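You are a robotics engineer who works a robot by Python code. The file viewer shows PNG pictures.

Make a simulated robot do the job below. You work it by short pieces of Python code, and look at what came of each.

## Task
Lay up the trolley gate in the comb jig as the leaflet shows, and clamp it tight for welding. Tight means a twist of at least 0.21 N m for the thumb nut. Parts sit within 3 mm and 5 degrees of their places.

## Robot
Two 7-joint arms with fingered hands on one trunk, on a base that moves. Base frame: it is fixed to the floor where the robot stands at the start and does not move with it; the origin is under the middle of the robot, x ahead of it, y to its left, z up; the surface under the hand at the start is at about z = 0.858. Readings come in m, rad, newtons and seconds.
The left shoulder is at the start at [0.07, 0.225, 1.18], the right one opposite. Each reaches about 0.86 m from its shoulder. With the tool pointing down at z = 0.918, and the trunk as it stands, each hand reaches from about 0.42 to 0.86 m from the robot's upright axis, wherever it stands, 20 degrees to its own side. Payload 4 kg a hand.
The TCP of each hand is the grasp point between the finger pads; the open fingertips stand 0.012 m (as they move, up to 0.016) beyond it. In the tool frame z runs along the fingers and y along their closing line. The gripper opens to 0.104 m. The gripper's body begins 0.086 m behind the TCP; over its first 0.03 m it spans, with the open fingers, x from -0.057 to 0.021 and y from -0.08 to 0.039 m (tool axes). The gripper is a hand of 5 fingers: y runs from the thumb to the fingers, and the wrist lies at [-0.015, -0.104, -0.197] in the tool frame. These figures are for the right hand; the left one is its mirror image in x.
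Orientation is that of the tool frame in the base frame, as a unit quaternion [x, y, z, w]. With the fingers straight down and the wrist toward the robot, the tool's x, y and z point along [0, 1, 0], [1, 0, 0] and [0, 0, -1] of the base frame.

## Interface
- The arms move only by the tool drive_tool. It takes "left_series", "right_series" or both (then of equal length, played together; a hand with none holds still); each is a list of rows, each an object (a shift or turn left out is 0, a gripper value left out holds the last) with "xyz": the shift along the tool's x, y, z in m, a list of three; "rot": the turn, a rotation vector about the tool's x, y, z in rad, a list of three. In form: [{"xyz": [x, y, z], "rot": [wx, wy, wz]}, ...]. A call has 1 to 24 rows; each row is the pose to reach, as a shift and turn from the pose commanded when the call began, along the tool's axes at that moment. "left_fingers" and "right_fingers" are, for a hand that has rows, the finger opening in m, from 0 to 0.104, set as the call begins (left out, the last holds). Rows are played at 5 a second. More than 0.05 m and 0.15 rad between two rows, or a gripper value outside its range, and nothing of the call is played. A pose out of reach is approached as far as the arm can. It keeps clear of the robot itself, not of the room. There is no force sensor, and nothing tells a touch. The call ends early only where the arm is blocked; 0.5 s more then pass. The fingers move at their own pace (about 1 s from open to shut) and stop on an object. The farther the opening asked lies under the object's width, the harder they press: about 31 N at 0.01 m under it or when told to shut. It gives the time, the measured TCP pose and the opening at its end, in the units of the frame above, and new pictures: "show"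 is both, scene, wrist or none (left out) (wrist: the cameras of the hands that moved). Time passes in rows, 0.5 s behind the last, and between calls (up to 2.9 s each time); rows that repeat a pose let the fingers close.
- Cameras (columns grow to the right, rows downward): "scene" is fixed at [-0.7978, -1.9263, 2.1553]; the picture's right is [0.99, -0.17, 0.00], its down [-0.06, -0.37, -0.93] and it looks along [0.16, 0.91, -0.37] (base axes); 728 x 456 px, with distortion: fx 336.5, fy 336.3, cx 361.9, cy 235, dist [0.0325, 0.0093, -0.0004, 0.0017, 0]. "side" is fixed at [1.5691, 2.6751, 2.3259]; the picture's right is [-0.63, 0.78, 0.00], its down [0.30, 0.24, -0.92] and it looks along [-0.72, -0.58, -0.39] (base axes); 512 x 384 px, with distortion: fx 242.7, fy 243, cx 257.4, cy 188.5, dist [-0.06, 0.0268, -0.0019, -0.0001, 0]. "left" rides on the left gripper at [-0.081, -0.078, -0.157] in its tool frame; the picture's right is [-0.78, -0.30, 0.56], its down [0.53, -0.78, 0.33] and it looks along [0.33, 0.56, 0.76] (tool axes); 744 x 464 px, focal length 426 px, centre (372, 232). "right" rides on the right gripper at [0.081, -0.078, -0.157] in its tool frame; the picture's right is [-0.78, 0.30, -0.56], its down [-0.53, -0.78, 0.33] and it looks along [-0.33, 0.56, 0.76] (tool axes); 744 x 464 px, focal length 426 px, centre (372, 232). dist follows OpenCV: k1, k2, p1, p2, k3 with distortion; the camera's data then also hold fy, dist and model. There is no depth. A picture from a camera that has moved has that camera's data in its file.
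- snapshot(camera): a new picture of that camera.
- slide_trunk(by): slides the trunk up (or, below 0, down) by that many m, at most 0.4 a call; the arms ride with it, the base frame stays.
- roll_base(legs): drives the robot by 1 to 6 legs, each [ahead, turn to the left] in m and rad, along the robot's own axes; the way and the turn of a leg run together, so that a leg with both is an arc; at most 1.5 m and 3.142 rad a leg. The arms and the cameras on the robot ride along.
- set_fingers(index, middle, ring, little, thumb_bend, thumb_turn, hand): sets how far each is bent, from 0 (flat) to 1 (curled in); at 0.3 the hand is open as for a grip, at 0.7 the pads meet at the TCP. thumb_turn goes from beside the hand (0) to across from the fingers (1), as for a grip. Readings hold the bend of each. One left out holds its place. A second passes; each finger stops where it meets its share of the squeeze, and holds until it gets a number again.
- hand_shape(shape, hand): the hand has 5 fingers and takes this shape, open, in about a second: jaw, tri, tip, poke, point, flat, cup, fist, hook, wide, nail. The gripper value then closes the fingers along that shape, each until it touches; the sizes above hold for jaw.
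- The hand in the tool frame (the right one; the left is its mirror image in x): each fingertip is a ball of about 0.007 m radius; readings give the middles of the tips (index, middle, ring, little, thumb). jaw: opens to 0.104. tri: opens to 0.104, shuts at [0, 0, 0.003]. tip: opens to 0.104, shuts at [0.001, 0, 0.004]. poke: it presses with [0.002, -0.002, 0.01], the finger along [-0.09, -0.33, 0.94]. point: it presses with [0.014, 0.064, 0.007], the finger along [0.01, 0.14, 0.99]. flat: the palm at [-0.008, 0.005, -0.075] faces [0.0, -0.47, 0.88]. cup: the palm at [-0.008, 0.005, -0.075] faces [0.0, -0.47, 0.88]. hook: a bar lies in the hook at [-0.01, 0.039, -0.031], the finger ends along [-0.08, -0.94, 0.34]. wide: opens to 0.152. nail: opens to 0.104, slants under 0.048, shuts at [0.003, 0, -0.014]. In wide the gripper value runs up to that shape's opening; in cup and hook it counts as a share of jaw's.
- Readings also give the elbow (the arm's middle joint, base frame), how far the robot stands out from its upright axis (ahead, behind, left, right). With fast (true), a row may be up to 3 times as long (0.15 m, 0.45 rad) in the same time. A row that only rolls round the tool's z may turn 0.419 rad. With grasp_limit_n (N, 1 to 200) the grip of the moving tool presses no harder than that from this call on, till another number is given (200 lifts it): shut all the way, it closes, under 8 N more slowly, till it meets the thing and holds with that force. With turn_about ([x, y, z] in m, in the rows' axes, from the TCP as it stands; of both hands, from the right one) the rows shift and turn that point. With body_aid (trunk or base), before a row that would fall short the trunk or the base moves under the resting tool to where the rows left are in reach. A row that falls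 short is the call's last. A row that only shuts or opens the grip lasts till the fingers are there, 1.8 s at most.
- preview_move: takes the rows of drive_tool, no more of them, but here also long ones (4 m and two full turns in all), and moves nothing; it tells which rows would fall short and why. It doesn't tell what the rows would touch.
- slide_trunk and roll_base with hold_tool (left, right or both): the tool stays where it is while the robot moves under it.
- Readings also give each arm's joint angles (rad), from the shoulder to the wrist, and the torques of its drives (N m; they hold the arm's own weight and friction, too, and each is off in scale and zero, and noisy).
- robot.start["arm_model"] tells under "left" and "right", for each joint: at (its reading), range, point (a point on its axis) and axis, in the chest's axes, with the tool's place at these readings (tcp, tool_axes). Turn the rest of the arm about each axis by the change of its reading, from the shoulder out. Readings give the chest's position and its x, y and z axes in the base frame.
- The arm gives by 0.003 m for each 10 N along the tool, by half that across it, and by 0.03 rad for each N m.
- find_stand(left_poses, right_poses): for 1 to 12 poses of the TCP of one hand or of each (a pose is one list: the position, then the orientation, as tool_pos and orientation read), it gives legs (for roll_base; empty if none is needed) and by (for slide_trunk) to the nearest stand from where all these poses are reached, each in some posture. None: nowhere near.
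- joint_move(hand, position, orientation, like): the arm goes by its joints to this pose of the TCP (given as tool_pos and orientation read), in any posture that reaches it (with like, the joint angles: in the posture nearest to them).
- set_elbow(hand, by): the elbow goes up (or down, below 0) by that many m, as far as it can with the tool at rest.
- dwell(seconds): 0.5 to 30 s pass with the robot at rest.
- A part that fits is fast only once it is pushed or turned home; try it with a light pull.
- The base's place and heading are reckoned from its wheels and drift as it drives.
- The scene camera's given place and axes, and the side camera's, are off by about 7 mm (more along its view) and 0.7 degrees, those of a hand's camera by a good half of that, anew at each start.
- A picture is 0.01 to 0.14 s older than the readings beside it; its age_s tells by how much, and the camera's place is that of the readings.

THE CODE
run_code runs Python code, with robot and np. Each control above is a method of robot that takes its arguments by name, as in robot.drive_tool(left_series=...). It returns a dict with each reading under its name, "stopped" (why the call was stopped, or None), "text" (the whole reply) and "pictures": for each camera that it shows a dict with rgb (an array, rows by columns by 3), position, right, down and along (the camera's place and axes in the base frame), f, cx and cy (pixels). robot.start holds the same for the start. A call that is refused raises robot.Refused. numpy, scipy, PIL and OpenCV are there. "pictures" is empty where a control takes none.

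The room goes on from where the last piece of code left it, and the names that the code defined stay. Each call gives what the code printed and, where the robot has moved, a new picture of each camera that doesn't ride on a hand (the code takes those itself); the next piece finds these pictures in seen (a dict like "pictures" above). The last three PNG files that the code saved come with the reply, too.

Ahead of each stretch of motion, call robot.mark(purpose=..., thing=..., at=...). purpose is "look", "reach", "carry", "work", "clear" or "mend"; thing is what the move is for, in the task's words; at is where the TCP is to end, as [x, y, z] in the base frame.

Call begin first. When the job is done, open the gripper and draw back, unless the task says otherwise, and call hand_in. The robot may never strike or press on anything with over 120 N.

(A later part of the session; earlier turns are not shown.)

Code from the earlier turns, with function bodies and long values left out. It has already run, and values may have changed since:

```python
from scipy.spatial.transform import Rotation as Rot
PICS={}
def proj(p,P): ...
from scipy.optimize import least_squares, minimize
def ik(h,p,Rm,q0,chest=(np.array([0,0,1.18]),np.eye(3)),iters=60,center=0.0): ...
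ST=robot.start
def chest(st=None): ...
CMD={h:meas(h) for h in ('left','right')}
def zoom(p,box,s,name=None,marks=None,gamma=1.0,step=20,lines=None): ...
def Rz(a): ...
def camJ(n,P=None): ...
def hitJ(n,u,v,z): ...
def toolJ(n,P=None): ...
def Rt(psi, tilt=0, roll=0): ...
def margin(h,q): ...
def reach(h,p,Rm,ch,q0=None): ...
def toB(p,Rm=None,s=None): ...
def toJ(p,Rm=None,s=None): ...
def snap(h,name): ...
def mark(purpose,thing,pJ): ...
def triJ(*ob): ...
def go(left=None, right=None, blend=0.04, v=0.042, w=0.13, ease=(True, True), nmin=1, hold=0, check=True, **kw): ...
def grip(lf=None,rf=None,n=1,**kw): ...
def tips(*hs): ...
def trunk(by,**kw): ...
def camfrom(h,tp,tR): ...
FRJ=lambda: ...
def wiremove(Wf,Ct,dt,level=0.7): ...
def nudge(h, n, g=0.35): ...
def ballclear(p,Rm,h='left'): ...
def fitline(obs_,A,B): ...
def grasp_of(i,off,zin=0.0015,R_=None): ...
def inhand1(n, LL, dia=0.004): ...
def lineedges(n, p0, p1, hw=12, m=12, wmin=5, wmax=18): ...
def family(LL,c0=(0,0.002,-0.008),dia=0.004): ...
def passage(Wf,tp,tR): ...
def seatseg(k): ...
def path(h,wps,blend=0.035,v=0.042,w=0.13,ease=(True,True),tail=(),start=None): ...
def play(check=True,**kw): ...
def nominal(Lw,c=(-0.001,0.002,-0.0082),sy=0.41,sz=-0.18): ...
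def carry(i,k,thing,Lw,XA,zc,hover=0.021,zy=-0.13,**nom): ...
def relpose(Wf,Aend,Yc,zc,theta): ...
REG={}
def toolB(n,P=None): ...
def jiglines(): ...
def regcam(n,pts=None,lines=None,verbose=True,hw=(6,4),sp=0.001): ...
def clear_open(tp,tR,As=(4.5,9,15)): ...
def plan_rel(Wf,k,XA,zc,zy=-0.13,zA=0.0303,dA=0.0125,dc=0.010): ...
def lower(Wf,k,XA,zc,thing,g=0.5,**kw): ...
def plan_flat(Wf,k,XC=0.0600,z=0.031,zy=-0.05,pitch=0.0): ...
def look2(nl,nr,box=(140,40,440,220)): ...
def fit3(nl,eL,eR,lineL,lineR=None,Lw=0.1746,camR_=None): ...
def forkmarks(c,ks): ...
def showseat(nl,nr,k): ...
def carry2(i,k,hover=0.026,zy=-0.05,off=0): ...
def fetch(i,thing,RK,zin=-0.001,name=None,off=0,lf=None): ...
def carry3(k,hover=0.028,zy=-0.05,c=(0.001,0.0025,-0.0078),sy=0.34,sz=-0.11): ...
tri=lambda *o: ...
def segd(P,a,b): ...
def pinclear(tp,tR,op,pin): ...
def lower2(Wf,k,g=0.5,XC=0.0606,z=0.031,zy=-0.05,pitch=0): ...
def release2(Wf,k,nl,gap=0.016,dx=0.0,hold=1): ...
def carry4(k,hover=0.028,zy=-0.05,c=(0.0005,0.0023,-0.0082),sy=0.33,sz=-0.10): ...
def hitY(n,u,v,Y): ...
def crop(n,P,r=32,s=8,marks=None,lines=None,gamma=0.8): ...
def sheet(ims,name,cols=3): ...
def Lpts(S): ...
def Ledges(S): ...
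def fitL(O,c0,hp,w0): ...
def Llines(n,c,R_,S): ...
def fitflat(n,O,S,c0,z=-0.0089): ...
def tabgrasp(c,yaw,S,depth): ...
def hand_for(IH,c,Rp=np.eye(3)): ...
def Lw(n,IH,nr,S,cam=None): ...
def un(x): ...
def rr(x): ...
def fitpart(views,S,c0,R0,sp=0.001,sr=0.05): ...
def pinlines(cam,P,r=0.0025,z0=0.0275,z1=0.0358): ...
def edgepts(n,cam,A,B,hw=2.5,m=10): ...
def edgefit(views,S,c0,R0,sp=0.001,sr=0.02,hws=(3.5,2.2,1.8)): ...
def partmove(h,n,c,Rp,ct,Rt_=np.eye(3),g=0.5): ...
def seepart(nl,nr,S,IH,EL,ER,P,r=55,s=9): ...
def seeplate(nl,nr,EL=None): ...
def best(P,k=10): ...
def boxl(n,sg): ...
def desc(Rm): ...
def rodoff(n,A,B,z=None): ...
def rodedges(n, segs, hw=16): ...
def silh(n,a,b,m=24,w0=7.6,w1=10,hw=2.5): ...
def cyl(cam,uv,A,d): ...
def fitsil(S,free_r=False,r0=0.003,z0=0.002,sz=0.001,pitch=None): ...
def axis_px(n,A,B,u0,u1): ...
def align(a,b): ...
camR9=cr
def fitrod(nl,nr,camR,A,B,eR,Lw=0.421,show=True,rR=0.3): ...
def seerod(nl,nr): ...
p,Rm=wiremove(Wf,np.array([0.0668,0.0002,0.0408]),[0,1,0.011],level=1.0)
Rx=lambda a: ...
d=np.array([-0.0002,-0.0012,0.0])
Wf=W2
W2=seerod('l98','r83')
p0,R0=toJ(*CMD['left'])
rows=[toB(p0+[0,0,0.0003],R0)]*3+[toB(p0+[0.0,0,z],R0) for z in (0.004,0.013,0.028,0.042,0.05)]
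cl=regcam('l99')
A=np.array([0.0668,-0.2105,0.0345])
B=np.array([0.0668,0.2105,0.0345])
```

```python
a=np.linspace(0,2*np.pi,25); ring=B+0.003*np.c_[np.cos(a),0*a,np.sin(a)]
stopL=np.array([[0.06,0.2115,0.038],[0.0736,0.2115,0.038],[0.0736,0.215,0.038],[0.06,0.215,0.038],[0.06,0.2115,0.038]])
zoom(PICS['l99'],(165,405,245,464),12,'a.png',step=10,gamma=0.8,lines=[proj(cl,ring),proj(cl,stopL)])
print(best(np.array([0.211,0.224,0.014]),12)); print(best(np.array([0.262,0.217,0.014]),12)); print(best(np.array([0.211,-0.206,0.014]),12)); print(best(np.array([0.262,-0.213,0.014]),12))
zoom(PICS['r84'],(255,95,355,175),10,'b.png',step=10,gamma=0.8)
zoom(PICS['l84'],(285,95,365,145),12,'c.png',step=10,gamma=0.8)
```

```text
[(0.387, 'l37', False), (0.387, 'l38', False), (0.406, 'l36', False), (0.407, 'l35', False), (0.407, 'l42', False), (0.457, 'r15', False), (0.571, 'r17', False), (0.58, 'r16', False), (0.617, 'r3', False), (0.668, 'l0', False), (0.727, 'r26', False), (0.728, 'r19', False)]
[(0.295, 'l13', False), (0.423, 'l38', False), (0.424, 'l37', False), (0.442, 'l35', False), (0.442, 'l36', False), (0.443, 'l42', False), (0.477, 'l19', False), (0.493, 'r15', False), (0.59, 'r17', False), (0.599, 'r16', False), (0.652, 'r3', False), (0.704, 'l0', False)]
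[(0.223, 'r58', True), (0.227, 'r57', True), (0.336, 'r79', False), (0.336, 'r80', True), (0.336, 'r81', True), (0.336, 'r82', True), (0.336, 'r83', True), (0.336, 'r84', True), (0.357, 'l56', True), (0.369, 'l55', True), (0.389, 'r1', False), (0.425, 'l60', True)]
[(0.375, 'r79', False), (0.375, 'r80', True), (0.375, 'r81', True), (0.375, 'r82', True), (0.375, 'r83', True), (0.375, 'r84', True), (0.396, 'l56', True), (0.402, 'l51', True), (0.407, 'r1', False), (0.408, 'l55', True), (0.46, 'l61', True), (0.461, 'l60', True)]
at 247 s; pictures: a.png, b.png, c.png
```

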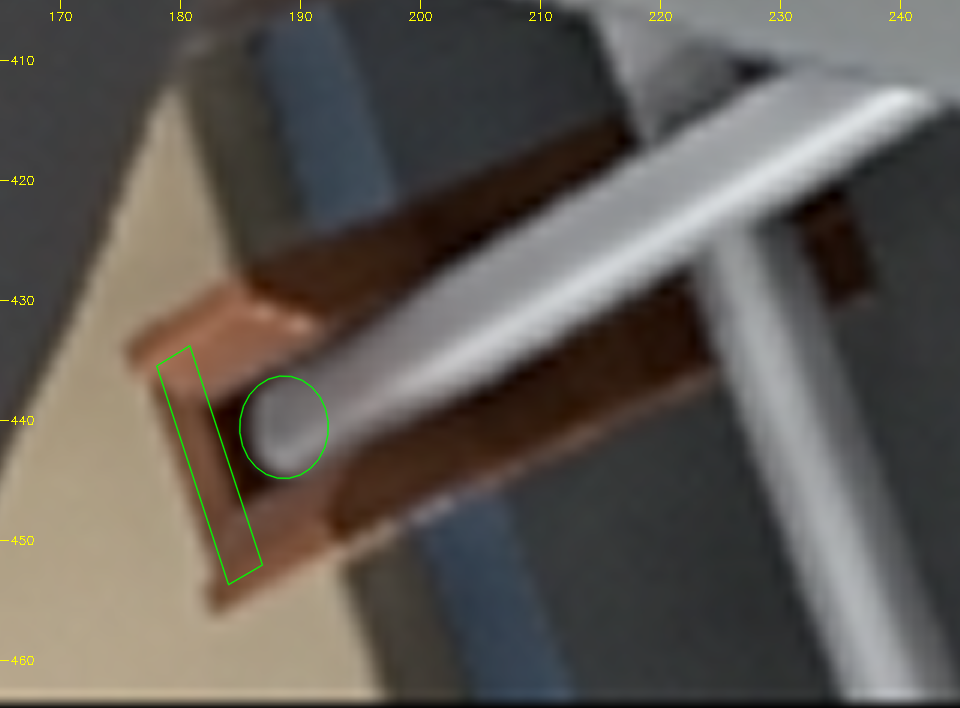

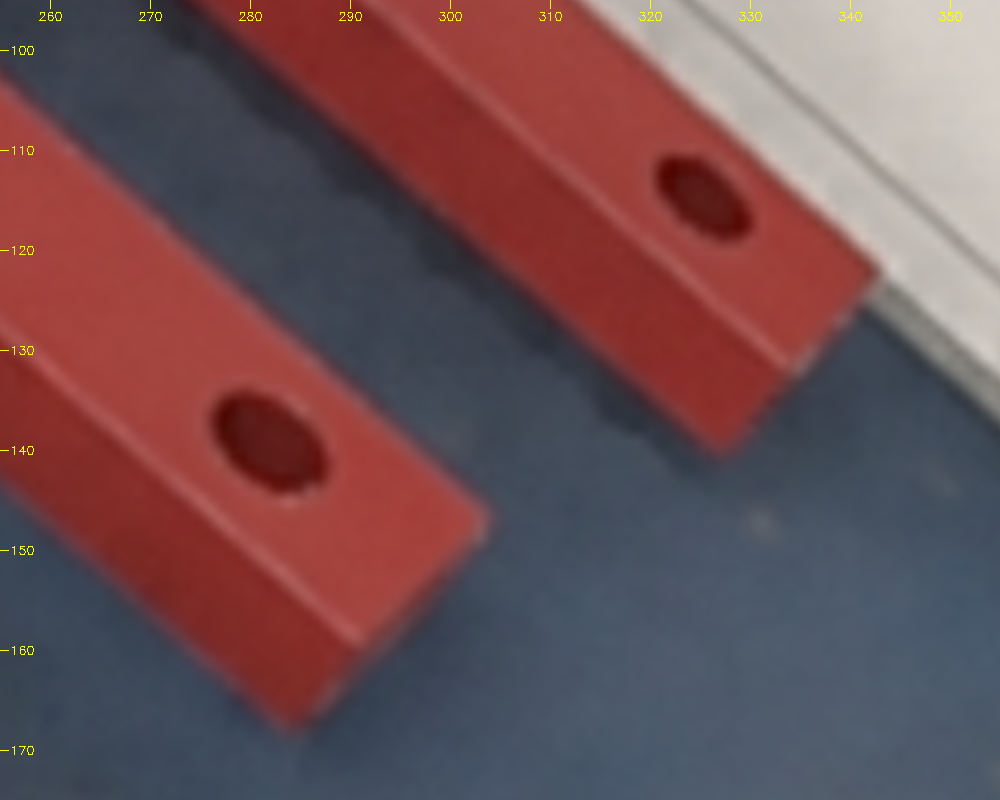

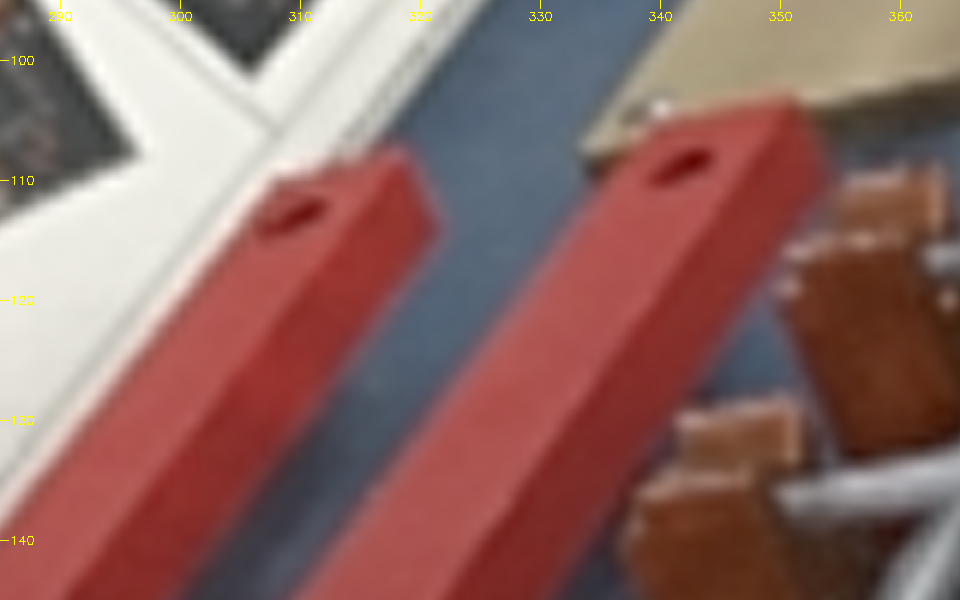

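```python
sheet([crop('r58',[0.211,-0.21,0.01],r=40,s=7),crop('l56',[0.235,-0.21,0.01],r=46,s=6),crop('l55',[0.235,-0.21,0.01],r=46,s=6),crop('l38',[0.235,0.22,0.01],r=46,s=6),crop('l13',[0.262,0.217,0.01],r=40,s=7),crop('r15',[0.235,0.22,0.01],r=46,s=6)],'a.png',3)
```

```text
at 247 s; pictures: a.png
```

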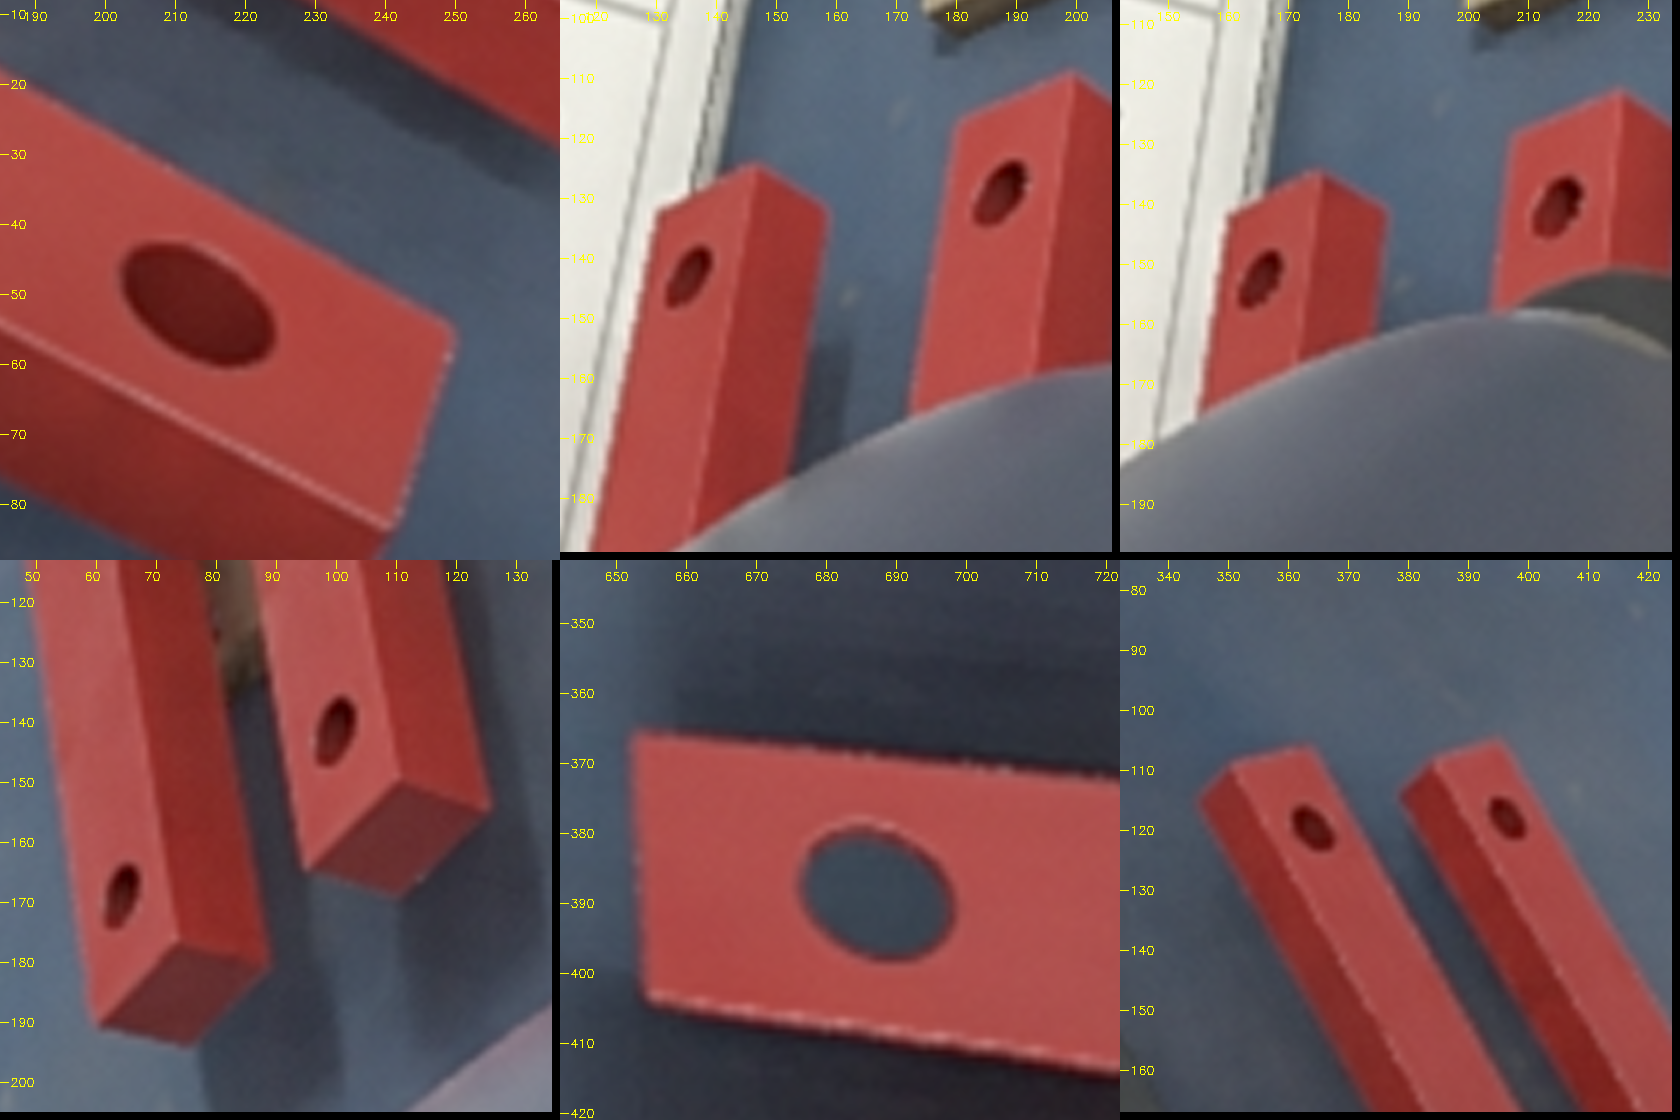

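```python
def barpts(S):
    w,h,e,s=S['w'],S['h'],S['e'],S['s']; o={}
    for sg,nm in ((1,'L'),(-1,'R')):
        o['h'+nm]=[0,sg*s,0]; o['hb'+nm]=[0,sg*s,-h]
        for sx,fx in ((-1,'n'),(1,'f')):
            o['t'+fx+nm]=[sx*w/2,sg*(s+e),0]; o['b'+fx+nm]=[sx*w/2,sg*(s+e),-h]
    return {k:np.array(v) for k,v in o.items()}
OB=[('r84',0,{'hR':(282,139.1),'tnR':(291.5,159.3),'tfR':(304.3,146.7),'bnR':(284.3,168.5)}),('r58',0,{'hR':(213.3,51.5),'tfR':(250.3,54.8),'tnR':(241.3,83.5)}),('l56',0,{'hR':(187.3,129.2),'tfR':(180,117.3),'tnR':(199.7,108.7)}),('l84',0,{'hR':(341.7,108.7)}),
('r84',1,{'hR':(325.3,114.7),'tnR':(334.7,132.3),'tfR':(343.3,122),'bnR':(327.3,141.2)}),('l56',1,{'hR':(135.3,143),'tfR':(130,132.2),'tnR':(146.7,124),'bnR':(159,131.5)}),('l84',1,{'hR':(309.5,112.8)}),
('l38',0,{'hL':(100,141.5),'tnL':(110.7,149.7),'tfL':(94.7,164.5),'bnL':(126,154),'bfL':(110.5,169.5)}),('l38',1,{'hL':(64.3,169),'tnL':(73.7,176.7),'tfL':(59.7,190.3),'bnL':(89.3,180.5),'bfL':(75.7,194.3)}),
('l13',1,{'hL':(687.3,388.6)}),('r15',0,{'hL':(364.3,119.7),'tnL':(350.5,109),'tfL':(364,105.7),'bnL':(345,115)}),('r15',1,{'hL':(396.7,117.8),'tnL':(384,108.3),'tfL':(395.3,104.7),'bnL':(378.7,114.3)})]
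names=sorted(set(o[0] for o in OB))
def rr(x,pr=False):
    S=dict(w=x[0],h=x[1],e=x[2],s=x[3]); q=barpts(S); e=[[(x[3]-0.2152)/0.0005]]; off=x[11:].reshape(-1,2); e.append(off.ravel()/1.0)
    for n,b,O in OB:
        c=np.array([x[5+3*b],x[6+3*b],x[4]]); R_=Rz(x[7+3*b]); cam=camJ(n)
        r_=np.concatenate([proj(cam,c+R_@q[k])+off[names.index(n)]-uv for k,uv in O.items()]); e.append(r_/0.4)
        if pr: print(n,b,r_.round(1))
    return np.concatenate(e)
x0=np.r_[0.018,0.013,0.014,0.2152,0.014,0.211,0.009,0,0.262,0.002,0,np.zeros(2*len(names))]
s=least_squares(rr,x0,x_scale=np.r_[[.001]*7,.01,.001,.001,.01,np.ones(2*len(names))],loss='soft_l1'); rr(s.x,True); print((s.x[:11]*1000).round(2),dict(zip(names,s.x[11:].reshape(-1,2).round(1).tolist())))
BAR=dict(w=s.x[0],h=s.x[1],e=s.x[2],s=0.2152); BARS=[(np.array([s.x[5+3*b],s.x[6+3*b],s.x[4]]),s.x[7+3*b]) for b in (0,1)]
# hole size
for u in ((276,137.2),(288,141.3),(279.5,134),(284,144.3)): print(hitJ('r84',*u,s.x[4]))
# leaflet plane
print('leaflet corner',triJ(('l99',(281,53.5)),('l95',(262,59.5)),('r78',(343,94))))
```

```text
r84 0 [ 0.2  0.1 -0.5  0.1 -0.   0.2  0.   0. ]
r58 0 [ 0.2 -0.3 -0.   0.1 -0.1  0.1]
l56 0 [-0.1  0.2  0.1 -0.2 -0.1  0.1]
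l84 0 [-0.1 -0.1]
r84 1 [ 0.1  0.1 -0.6 -0.1  0.5 -0.2  0.  -0.3]
l56 1 [ 0.   0.1 -0.1 -0.5  0.1 -0.1  0.2  0.1]
l84 1 [0.1 0.1]
l38 0 [-0.   0.2 -0.2 -0.5  0.3  0.  -0.1  0.5  0.1 -0.3]
l38 1 [ 0.2 -0.  -0.1 -0.4  0.1  0.4 -0.  -0.  -0.2  0.1]
l13 1 [0. 0.]
r15 0 [ 0.1  0.   0.2 -0.1 -0.2  0.1 -0.2  0.1]
r15 1 [ 0.   0.2  0.3 -0.2  0.1  0.2 -0.5 -0.4]
[ 19.79  11.59  14.88 214.98  15.49 205.18   9.19 -25.78 257.41   0.11  -1.81] {'l13': [-0.0, -0.1], 'l38': [-1.2, -0.4], 'l56': [0.2, 0.6], 'l84': [0.2, 0.1], 'r15': [-0.1, 0.2], 'r58': [-0.6, 0.3], 'r84': [0.7, 0.1]}
[ 0.1974 -0.2021  0.0155]
[ 0.2025 -0.2101  0.0155]
[ 0.2025 -0.2021  0.0155]
[ 0.1972 -0.2097  0.0155]
leaflet corner [302.2  15.7  -9.3   1.9]
at 247 s; pictures: none, as the robot has not moved
```

```python
ch0=chest(); print(ch0[0],ST['trunk travel left (down, up)'],ST['stands out'])
qL=np.array(PICS['l19']['st']['left_joint angles']); qR=np.array(PICS['r72']['st']['right_joint angles'])
for dz in (0,-0.04,-0.08,-0.12):
    ch=(ch0[0]+[0,0,dz],ch0[1]); o=[]
    for X,Y,Z in ((0.205,0.205,0.013),(0.2574,0.187,0.013),(0.0027,0.205,0.041),(0.0027,0.205,0.085),(0.0987,0.187,0.041)):
        o.append([[round(reach(h,*toB(np.array([X,sg*Y,Z]),Rt(0,t,sg*ro)),ch,q)[0],2) for h,sg,q in (('left',1,qL),('right',-1,qR))] for t,ro in ((3,0),(3,12))])
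    print(dz,np.array(o).reshape(5,-1).tolist())
camTR=camfrom('right',np.zeros(3),np.eye(3)); ims=[]
a=np.linspace(0,2*np.pi,25)
for off,ro in ((0.010,0),(0.028,0),(0.028,-12),(0.028,12)):
    Rm=Rt(0,3,ro); T=lambda P:proj(camTR,(np.array(P)-[0,0,0])@Rm+[0,0,0.0035])
    top=0.005; L_=[T(np.c_[0.0047*np.cos(a),-off+0.0047*np.sin(a),top+0*a]),T([[-0.01,0.1,top],[-0.01,-off-0.015,top],[0.01,-off-0.015,top],[0.01,0.1,top]])]
    ims.append(zoom(PICS['r72'],(300,230,480,400),4,None,lines=L_,step=20,gamma=0.8))
sheet(ims,'a.png',2)
```

```text
[0.148  0.226  1.3127] [-0.808, 0.132] [0.65, 0.27, 0.308, 0.591]
0 [[0.64, 0.74, 0.61, 0.74], [-1.0, 0.25, -1.02, 0.22], [0.6, 0.56, 0.63, 0.56], [0.52, 0.47, 0.54, 0.47], [0.87, 0.91, 0.82, 0.78]]
-0.04 [[0.76, 0.85, 0.73, 0.84], [0.25, 0.44, 0.16, 0.42], [0.53, 0.48, 0.55, 0.48], [0.46, 0.41, 0.48, 0.41], [0.89, 0.83, 0.82, 0.7]]
-0.08 [[0.85, 0.93, 0.77, 0.9], [0.41, 0.56, 0.35, 0.55], [0.46, 0.41, 0.49, 0.42], [0.41, 0.36, 0.43, 0.36], [0.84, 0.77, 0.76, 0.62]]
-0.12 [[0.88, 0.96, 0.8, 0.83], [0.51, 0.65, 0.46, 0.63], [0.42, 0.37, 0.44, 0.37], [0.38, 0.33, 0.4, 0.33], [0.8, 0.73, 0.71, 0.55]]
at 247 s; pictures: a.png
```

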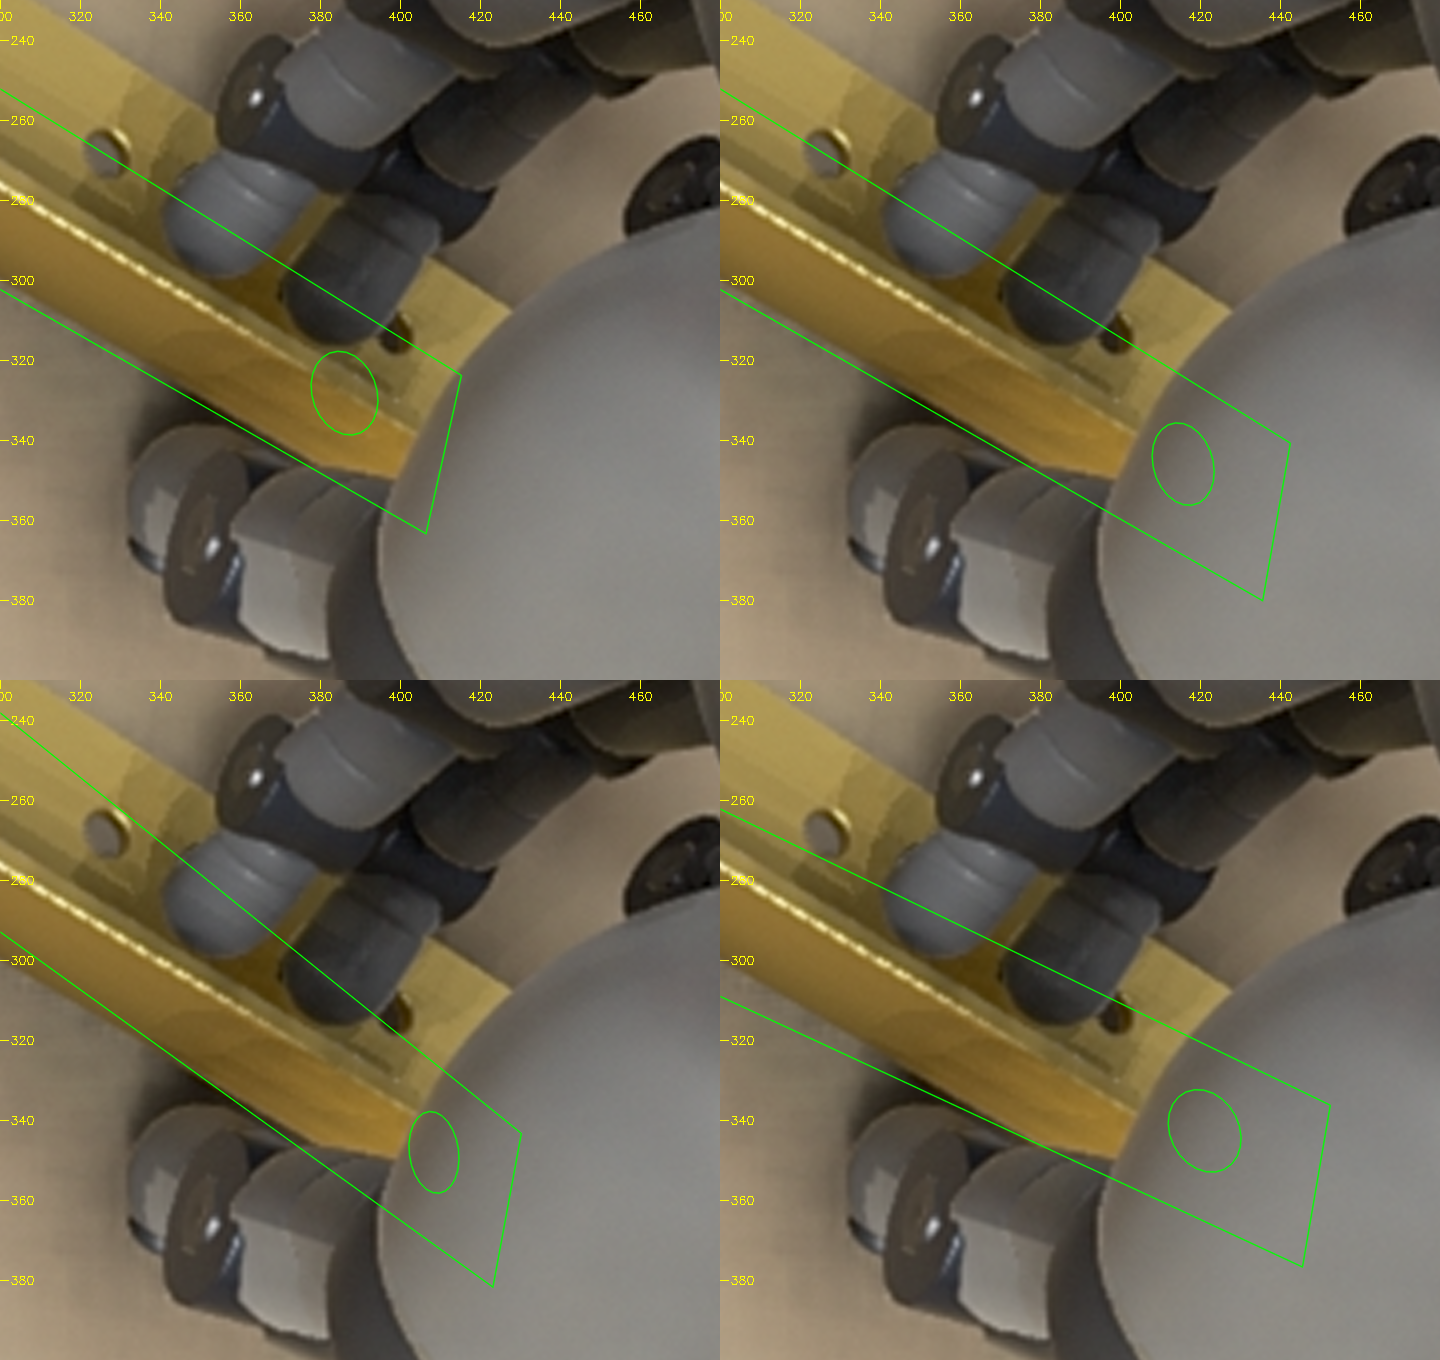

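```python
STUD={'FR':np.array([0.0027,-0.2152]),'BR':np.array([0.0987,-0.2152]),'FL':np.array([0.0027,0.2152]),'BL':np.array([0.0987,0.2152])}
def psirange(h,P,ch,q0,tilt=0,mmin=0.12):
    m,q=reach(h,*toB(P,Rt(0,tilt)),ch,q0); out=[]
    p0=0
    if m<mmin:
        for p0 in (30,-30,60,-60,90,-90):
            m,q=reach(h,*toB(P,Rt(p0,tilt)),ch,q0)
            if m>=mmin: break
        else: return None
    for sg in (-1,1):
        qq=q.copy(); ps=p0
        while abs(ps)<240:
            q2,ep,er=ik(h,*toB(P,Rt(ps+sg*10,tilt)),qq,ch,iters=25,center=0.15)
            if ep>0.002 or er>0.01 or margin(h,q2)<mmin: break
            qq=q2; ps+=sg*10
        out.append(ps)
    return out
for dz in (0.05,0,-0.04,-0.08):
    ch=(ch0[0]+[0,0,dz],ch0[1])
    print(dz,{h[0]+k:psirange(h,np.r_[STUD[k],0.06],ch,q) for h,k,q in (('right','FR',qR),('right','BR',qR),('right','FL',qR),('right','BL',qR),('left','FL',qL),('left','BL',qL))})
print(best(np.array([0.0135,-0.3609,0.003]),10),best(np.array([0.0034,-0.4651,0.003]),10))
sheet([crop('r64',[0.0135,-0.3609,0.003],r=70,s=4),crop('l84',[-0.0706,-0.3972,0.0],r=23,s=12),crop('l84',[0.0034,-0.4651,0.0],r=23,s=12)],'a.png',3)
```

```text
0.05 {'rFR': [-60, 190], 'rBR': [-100, 100], 'rFL': [0, 100], 'rBL': None, 'lFL': [-190, 70], 'lBL': [-100, 110]}
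0 {'rFR': [-50, 200], 'rBR': [-70, 110], 'rFL': [0, 110], 'rBL': [20, 60], 'lFL': [-200, 60], 'lBL': [-110, 120]}
-0.04 {'rFR': [-50, 200], 'rBR': [-70, 120], 'rFL': [0, 120], 'rBL': [10, 70], 'lFL': [-200, 60], 'lBL': [-120, 90]}
-0.08 {'rFR': [-40, 180], 'rBR': [-60, 130], 'rFL': [0, 120], 'rBL': [10, 80], 'lFL': [-180, 70], 'lBL': [-120, 100]}
[(0.161, 'r65', False), (0.161, 'r66', False), (0.179, 'r64', False), (0.218, 'l6', False), (0.225, 'l4', False), (0.228, 'l5', False), (0.228, 'l7', False), (0.231, 'l8', False), (0.25, 'l3', False), (0.279, 'r12', False)] [(0.285, 'r6', False), (0.286, 'r7', False), (0.286, 'r8', False), (0.286, 'r9', False), (0.289, 'r12', False), (0.29, 'r10', False), (0.29, 'r11', False), (0.302, 'r13', False), (0.304, 'r5', False), (0.383, 'r14', False)]
at 247 s; pictures: a.png
```

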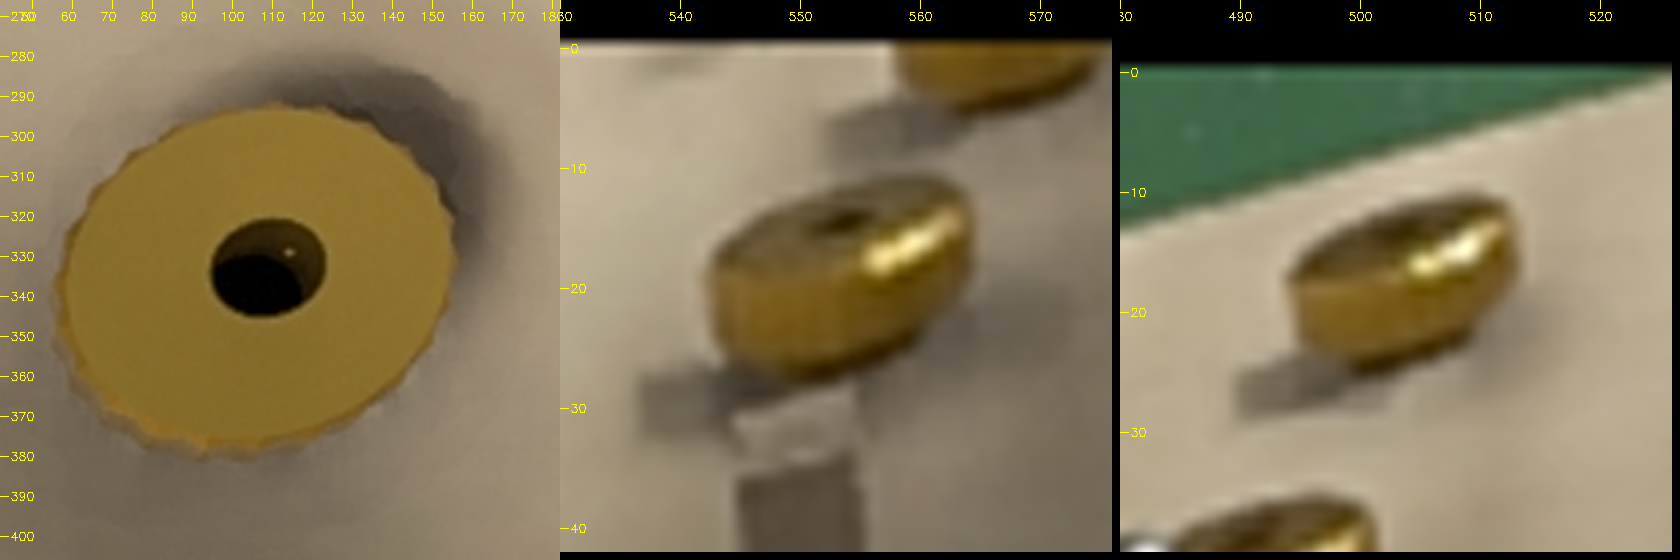

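```python
def bargrasp(c,yaw,yh,sg,tilt=3,depth=0.005):
    R_=Rz(yaw)@Rt(0,tilt); return c+Rz(yaw)@[0,sg*yh,-depth]-R_@[0,0,0.0035],R_
cB,yB=BARS[0]
gL,RL=bargrasp(cB,yB,0.203,1); gR,RR=bargrasp(cB,yB,0.203,-1); print(gL,gR)
mark('reach','clamp bar',gR)
up_=np.array([0,0,0.082])
go(left=[((toJ(*CMD['left'])[0]+gL+up_)/2+[0,0,0.008],Rt(1,-7)),(gL+up_,RL)],right=[(np.array([0.135,-0.255,0.102]),Rt(4,5)),(gR+up_,RR)],lf=0.031,rf=0.031,blend=0.08)
trunk(-0.06)
snap('left','l100'); snap('right','r85')
def barlines(n,c,R_):
    q=barpts(BAR); cam=camJ(n); a=np.linspace(0,2*np.pi,25); o=[]
    for a_,b_ in (('tnL','tnR'),('tfL','tfR'),('bnL','bnR'),('tnL','tfL'),('tnR','tfR'),('tnL','bnL'),('tnR','bnR')):
        P=np.array([c+R_@v for v in np.linspace(q[a_],q[b_],30)]); P=P[(P-cam['position'])@cam['along']>0.05]
        if len(P)>1: o.append(proj(cam,P))
    for k in ('hL','hR'):
        P=c+(q[k]+0.0047*np.c_[np.cos(a),np.sin(a),0*a])@R_.T
        if ((P-cam['position'])@cam['along']>0.05).all(): o.append(proj(cam,P))
    return o
zoom(PICS['l100'],(0,0,744,464),2,'a.png',lines=barlines('l100',cB,Rz(yB)),step=50)
zoom(PICS['r85'],(0,0,744,464),2,'b.png',lines=barlines('r85',cB,Rz(yB)),step=50)
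print(toolJ('l100')[0],toolJ('r85')[0]); tips('left','right')
```

```text
[0.2102 0.2121 0.014 ] [ 0.1998 -0.1937  0.014 ]
left t 249.1 pos [0.8996 0.224  0.9616] err mm [ 1.1 -0.2 -0.9] rot err [ 0.001 -0.002  0.006] gap 0.0299 q [1.171, 0.449, -1.335, 1.073, 0.775, -0.881, 0.742] stopped None
right t 249.1 pos [ 0.7854 -0.1658  0.961 ] err mm [ 1.7 -0.6 -1.5] rot err [-0.003 -0.     0.001] gap 0.0296 q [1.002, 0.555, -1.059, 1.213, 0.623, -1.002, 0.721] stopped None
trunk -0.06 [0.1473, 0.2246, 1.2526]
left t 250.4 pos [0.8988 0.2249 0.9016] err mm [ 0.3  0.7 -0.9] rot err [ 0.001 -0.002  0.006] gap 0.0299 q [1.176, 0.449, -1.347, 1.072, 0.78, -0.876, 0.747] stopped None
right t 250.4 pos [ 0.7858 -0.164   0.9015] err mm [ 2.1  1.2 -1. ] rot err [-0.003 -0.     0.001] gap 0.0296 q [1.002, 0.557, -1.063, 1.215, 0.623, -1.0, 0.724] stopped None
[0.2098 0.2131 0.0344] [ 0.202  -0.1925  0.0352]
left 0.0299 [[-9.8, 23.3, 4.3], [7.8, 22.1, 3.4], [0.5, -23.4, 2.8]] [0.58, 0.58, 0.95, 0.96, 0.58, 1.0]
right 0.0296 [[7.9, 22.0, 3.9], [-8.6, 22.2, 4.6], [-0.3, -22.9, 2.9]] [0.58, 0.58, 0.95, 0.96, 0.59, 1.0]
at 250 s; pictures: scene, side, a.png, b.png
```

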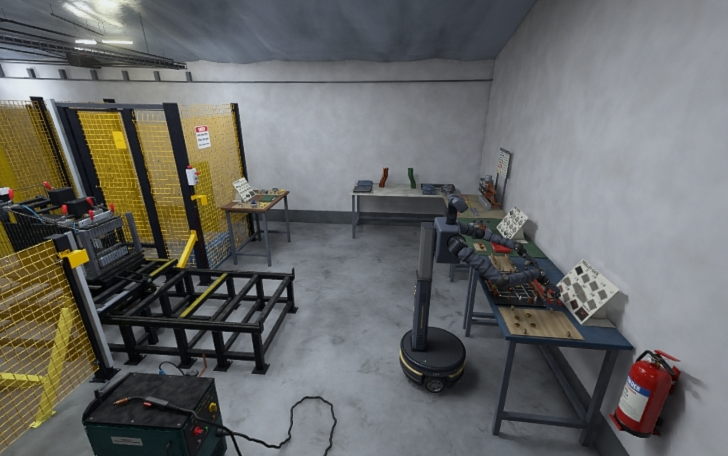

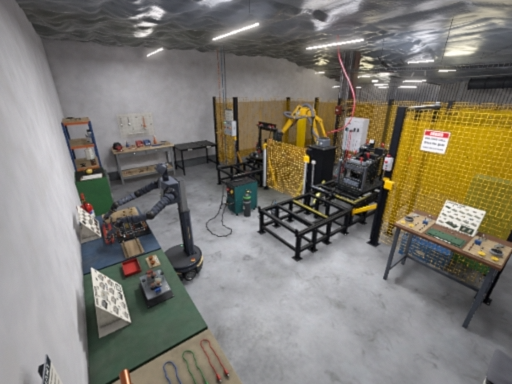

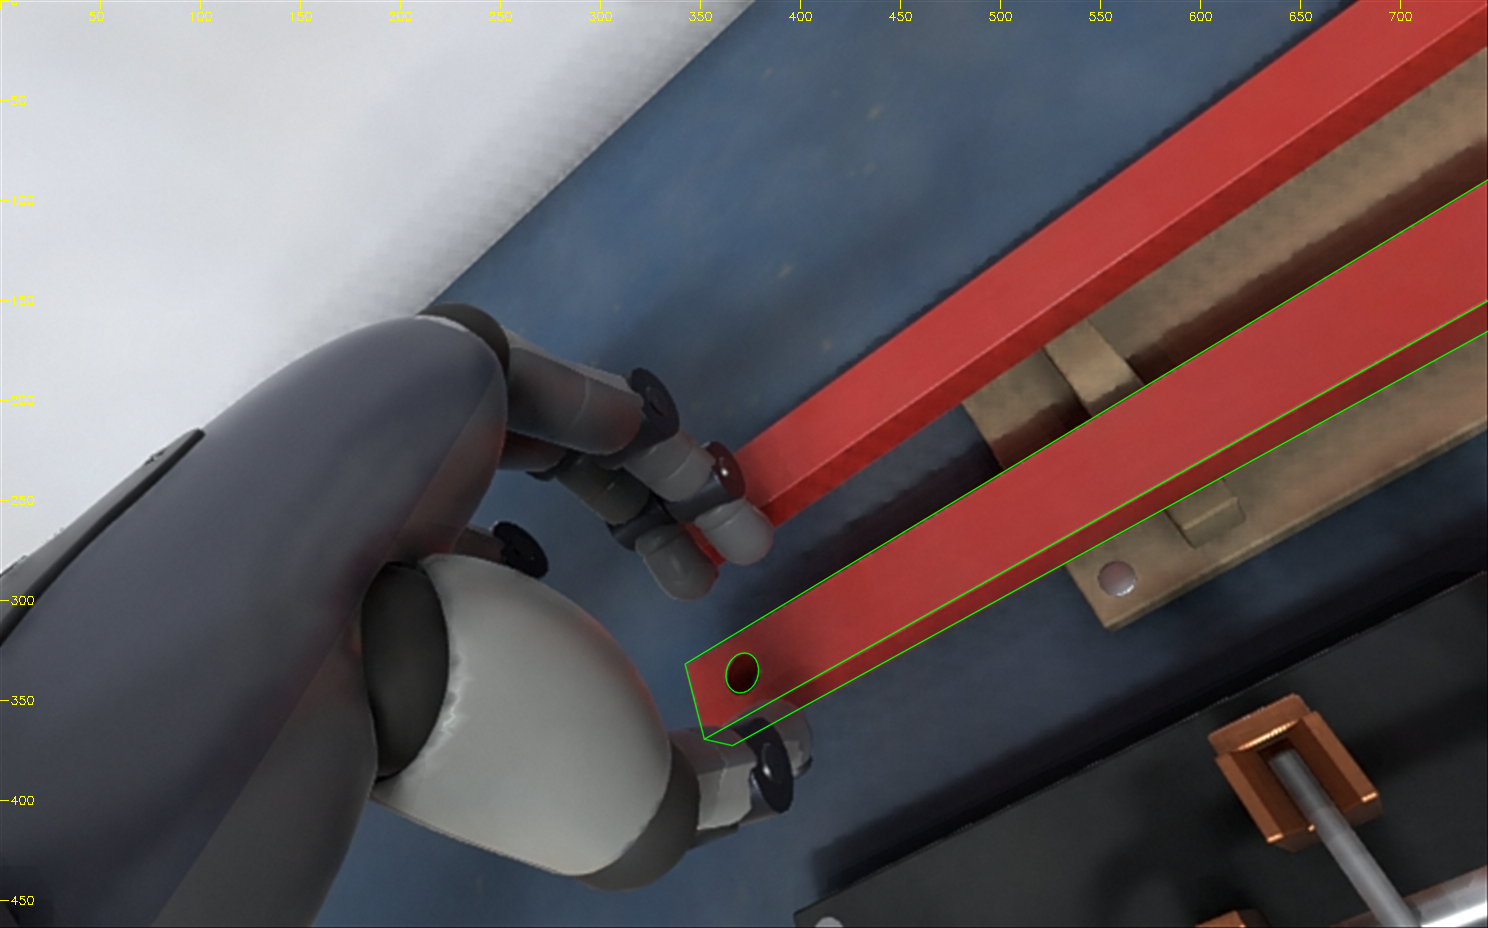

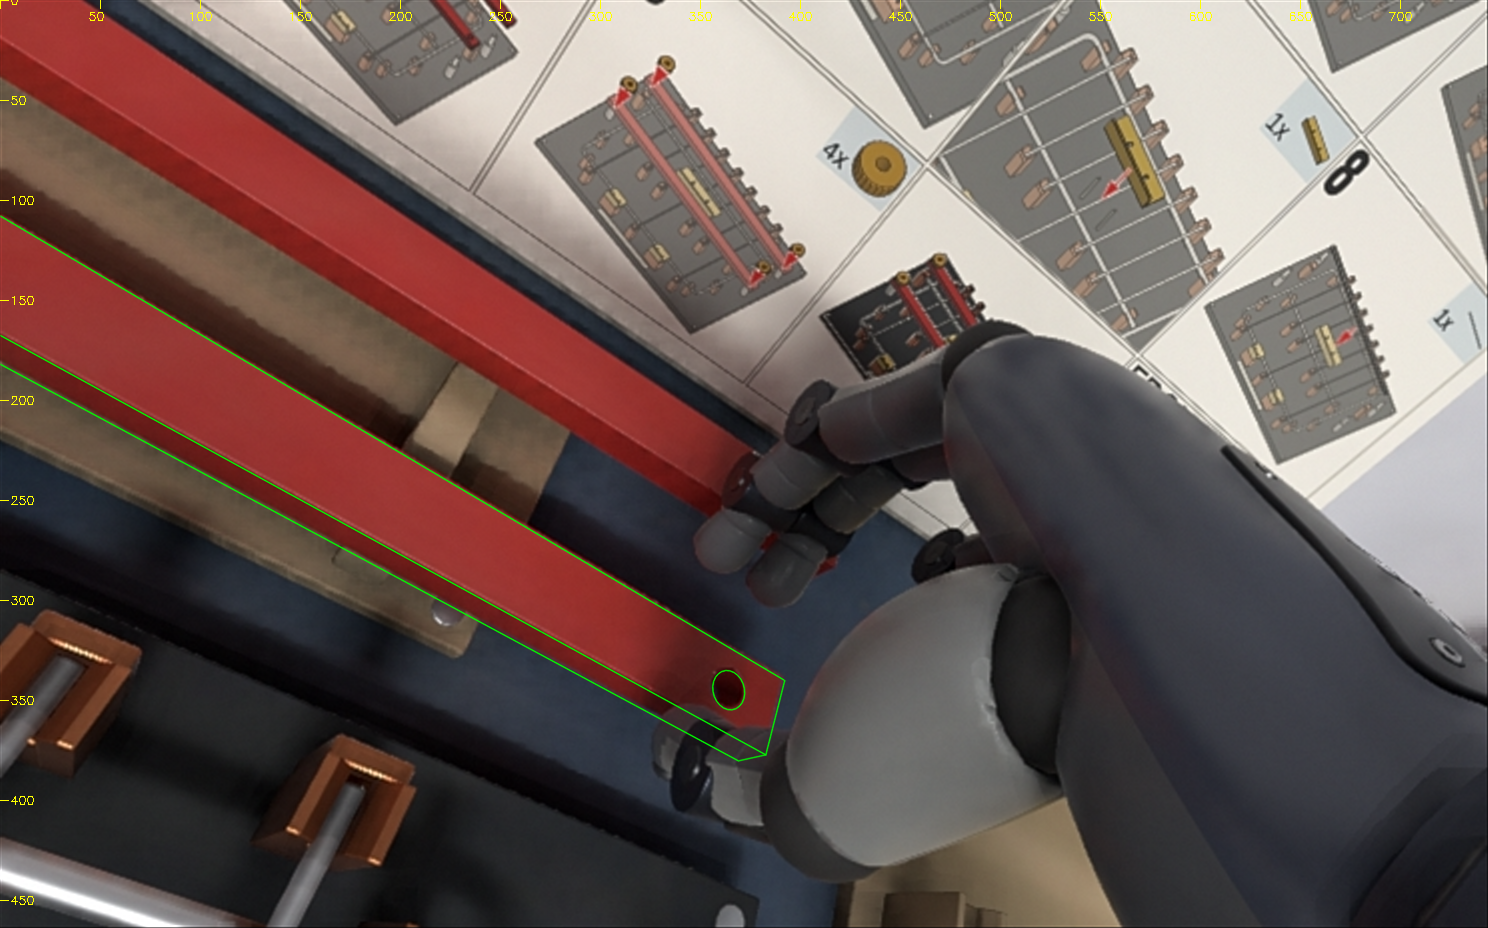

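```python
nudge('left','l100',0.4); nudge('right','r85',0.5)
go(left=[(gL,RL)],right=[(gR,RR)],v=0.009,nmin=3)
snap('left','l101'); snap('right','r86'); print(toolJ('l101')[0],toolJ('r86')[0])
grip(lf=0.0,rf=0.0,grasp_limit_n=20)
snap('left','l102'); snap('right','r87'); print(toolJ('l102')[0],toolJ('r87')[0]); tips('left','right')
sheet([zoom(PICS[n],b,4,None,lines=barlines(n,cB,Rz(yB)),step=20,gamma=0.8) for n,b in (('l101',(300,230,500,400)),('r86',(250,230,450,400)),('l102',(300,230,500,400)),('r87',(250,230,450,400)))],'a.png',2)
```

```text
left t 251.7 pos [0.8993 0.2271 0.8808] err mm [0.8 2.9 0.3] rot err [ 0.    -0.003 -0.004] gap 0.0305 q [1.145, 0.435, -1.347, 1.03, 0.766, -0.827, 0.733] stopped None
right t 251.7 pos [ 0.7836 -0.1634  0.8789] err mm [-0.1  1.8 -1.6] rot err [-0.003 -0.     0.001] gap 0.0296 q [0.97, 0.541, -1.066, 1.178, 0.599, -0.955, 0.73] stopped None
[0.2105 0.2146 0.014 ] [ 0.1997 -0.1927  0.0121]
left t 253.2 pos [0.8996 0.2259 0.8784] err mm [ 1.1  1.7 -2.1] rot err [ 0.003 -0.001 -0.004] gap 0.0138 q [1.145, 0.433, -1.347, 1.026, 0.77, -0.827, 0.731] stopped None
right t 253.2 pos [ 0.784  -0.1644  0.8777] err mm [ 0.3  0.8 -2.8] rot err [-0.003 -0.     0.001] gap 0.0124 q [0.97, 0.541, -1.066, 1.178, 0.599, -0.955, 0.73] stopped None
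[0.2106 0.2142 0.0123] [ 0.2001 -0.1931  0.0113]
left 0.0138 [[-9.5, 13.2, 3.7], [9.0, 13.0, 2.9], [-0.1, -15.6, 3.3]] [0.65, 0.66, 0.98, 0.99, 0.63, 1.0]
right 0.0124 [[9.5, 14.3, 4.1], [-8.8, 13.9, 3.4], [0.4, -15.4, 2.5]] [0.65, 0.65, 0.98, 0.99, 0.65, 1.0]
at 253 s; pictures: scene, side, a.png
```

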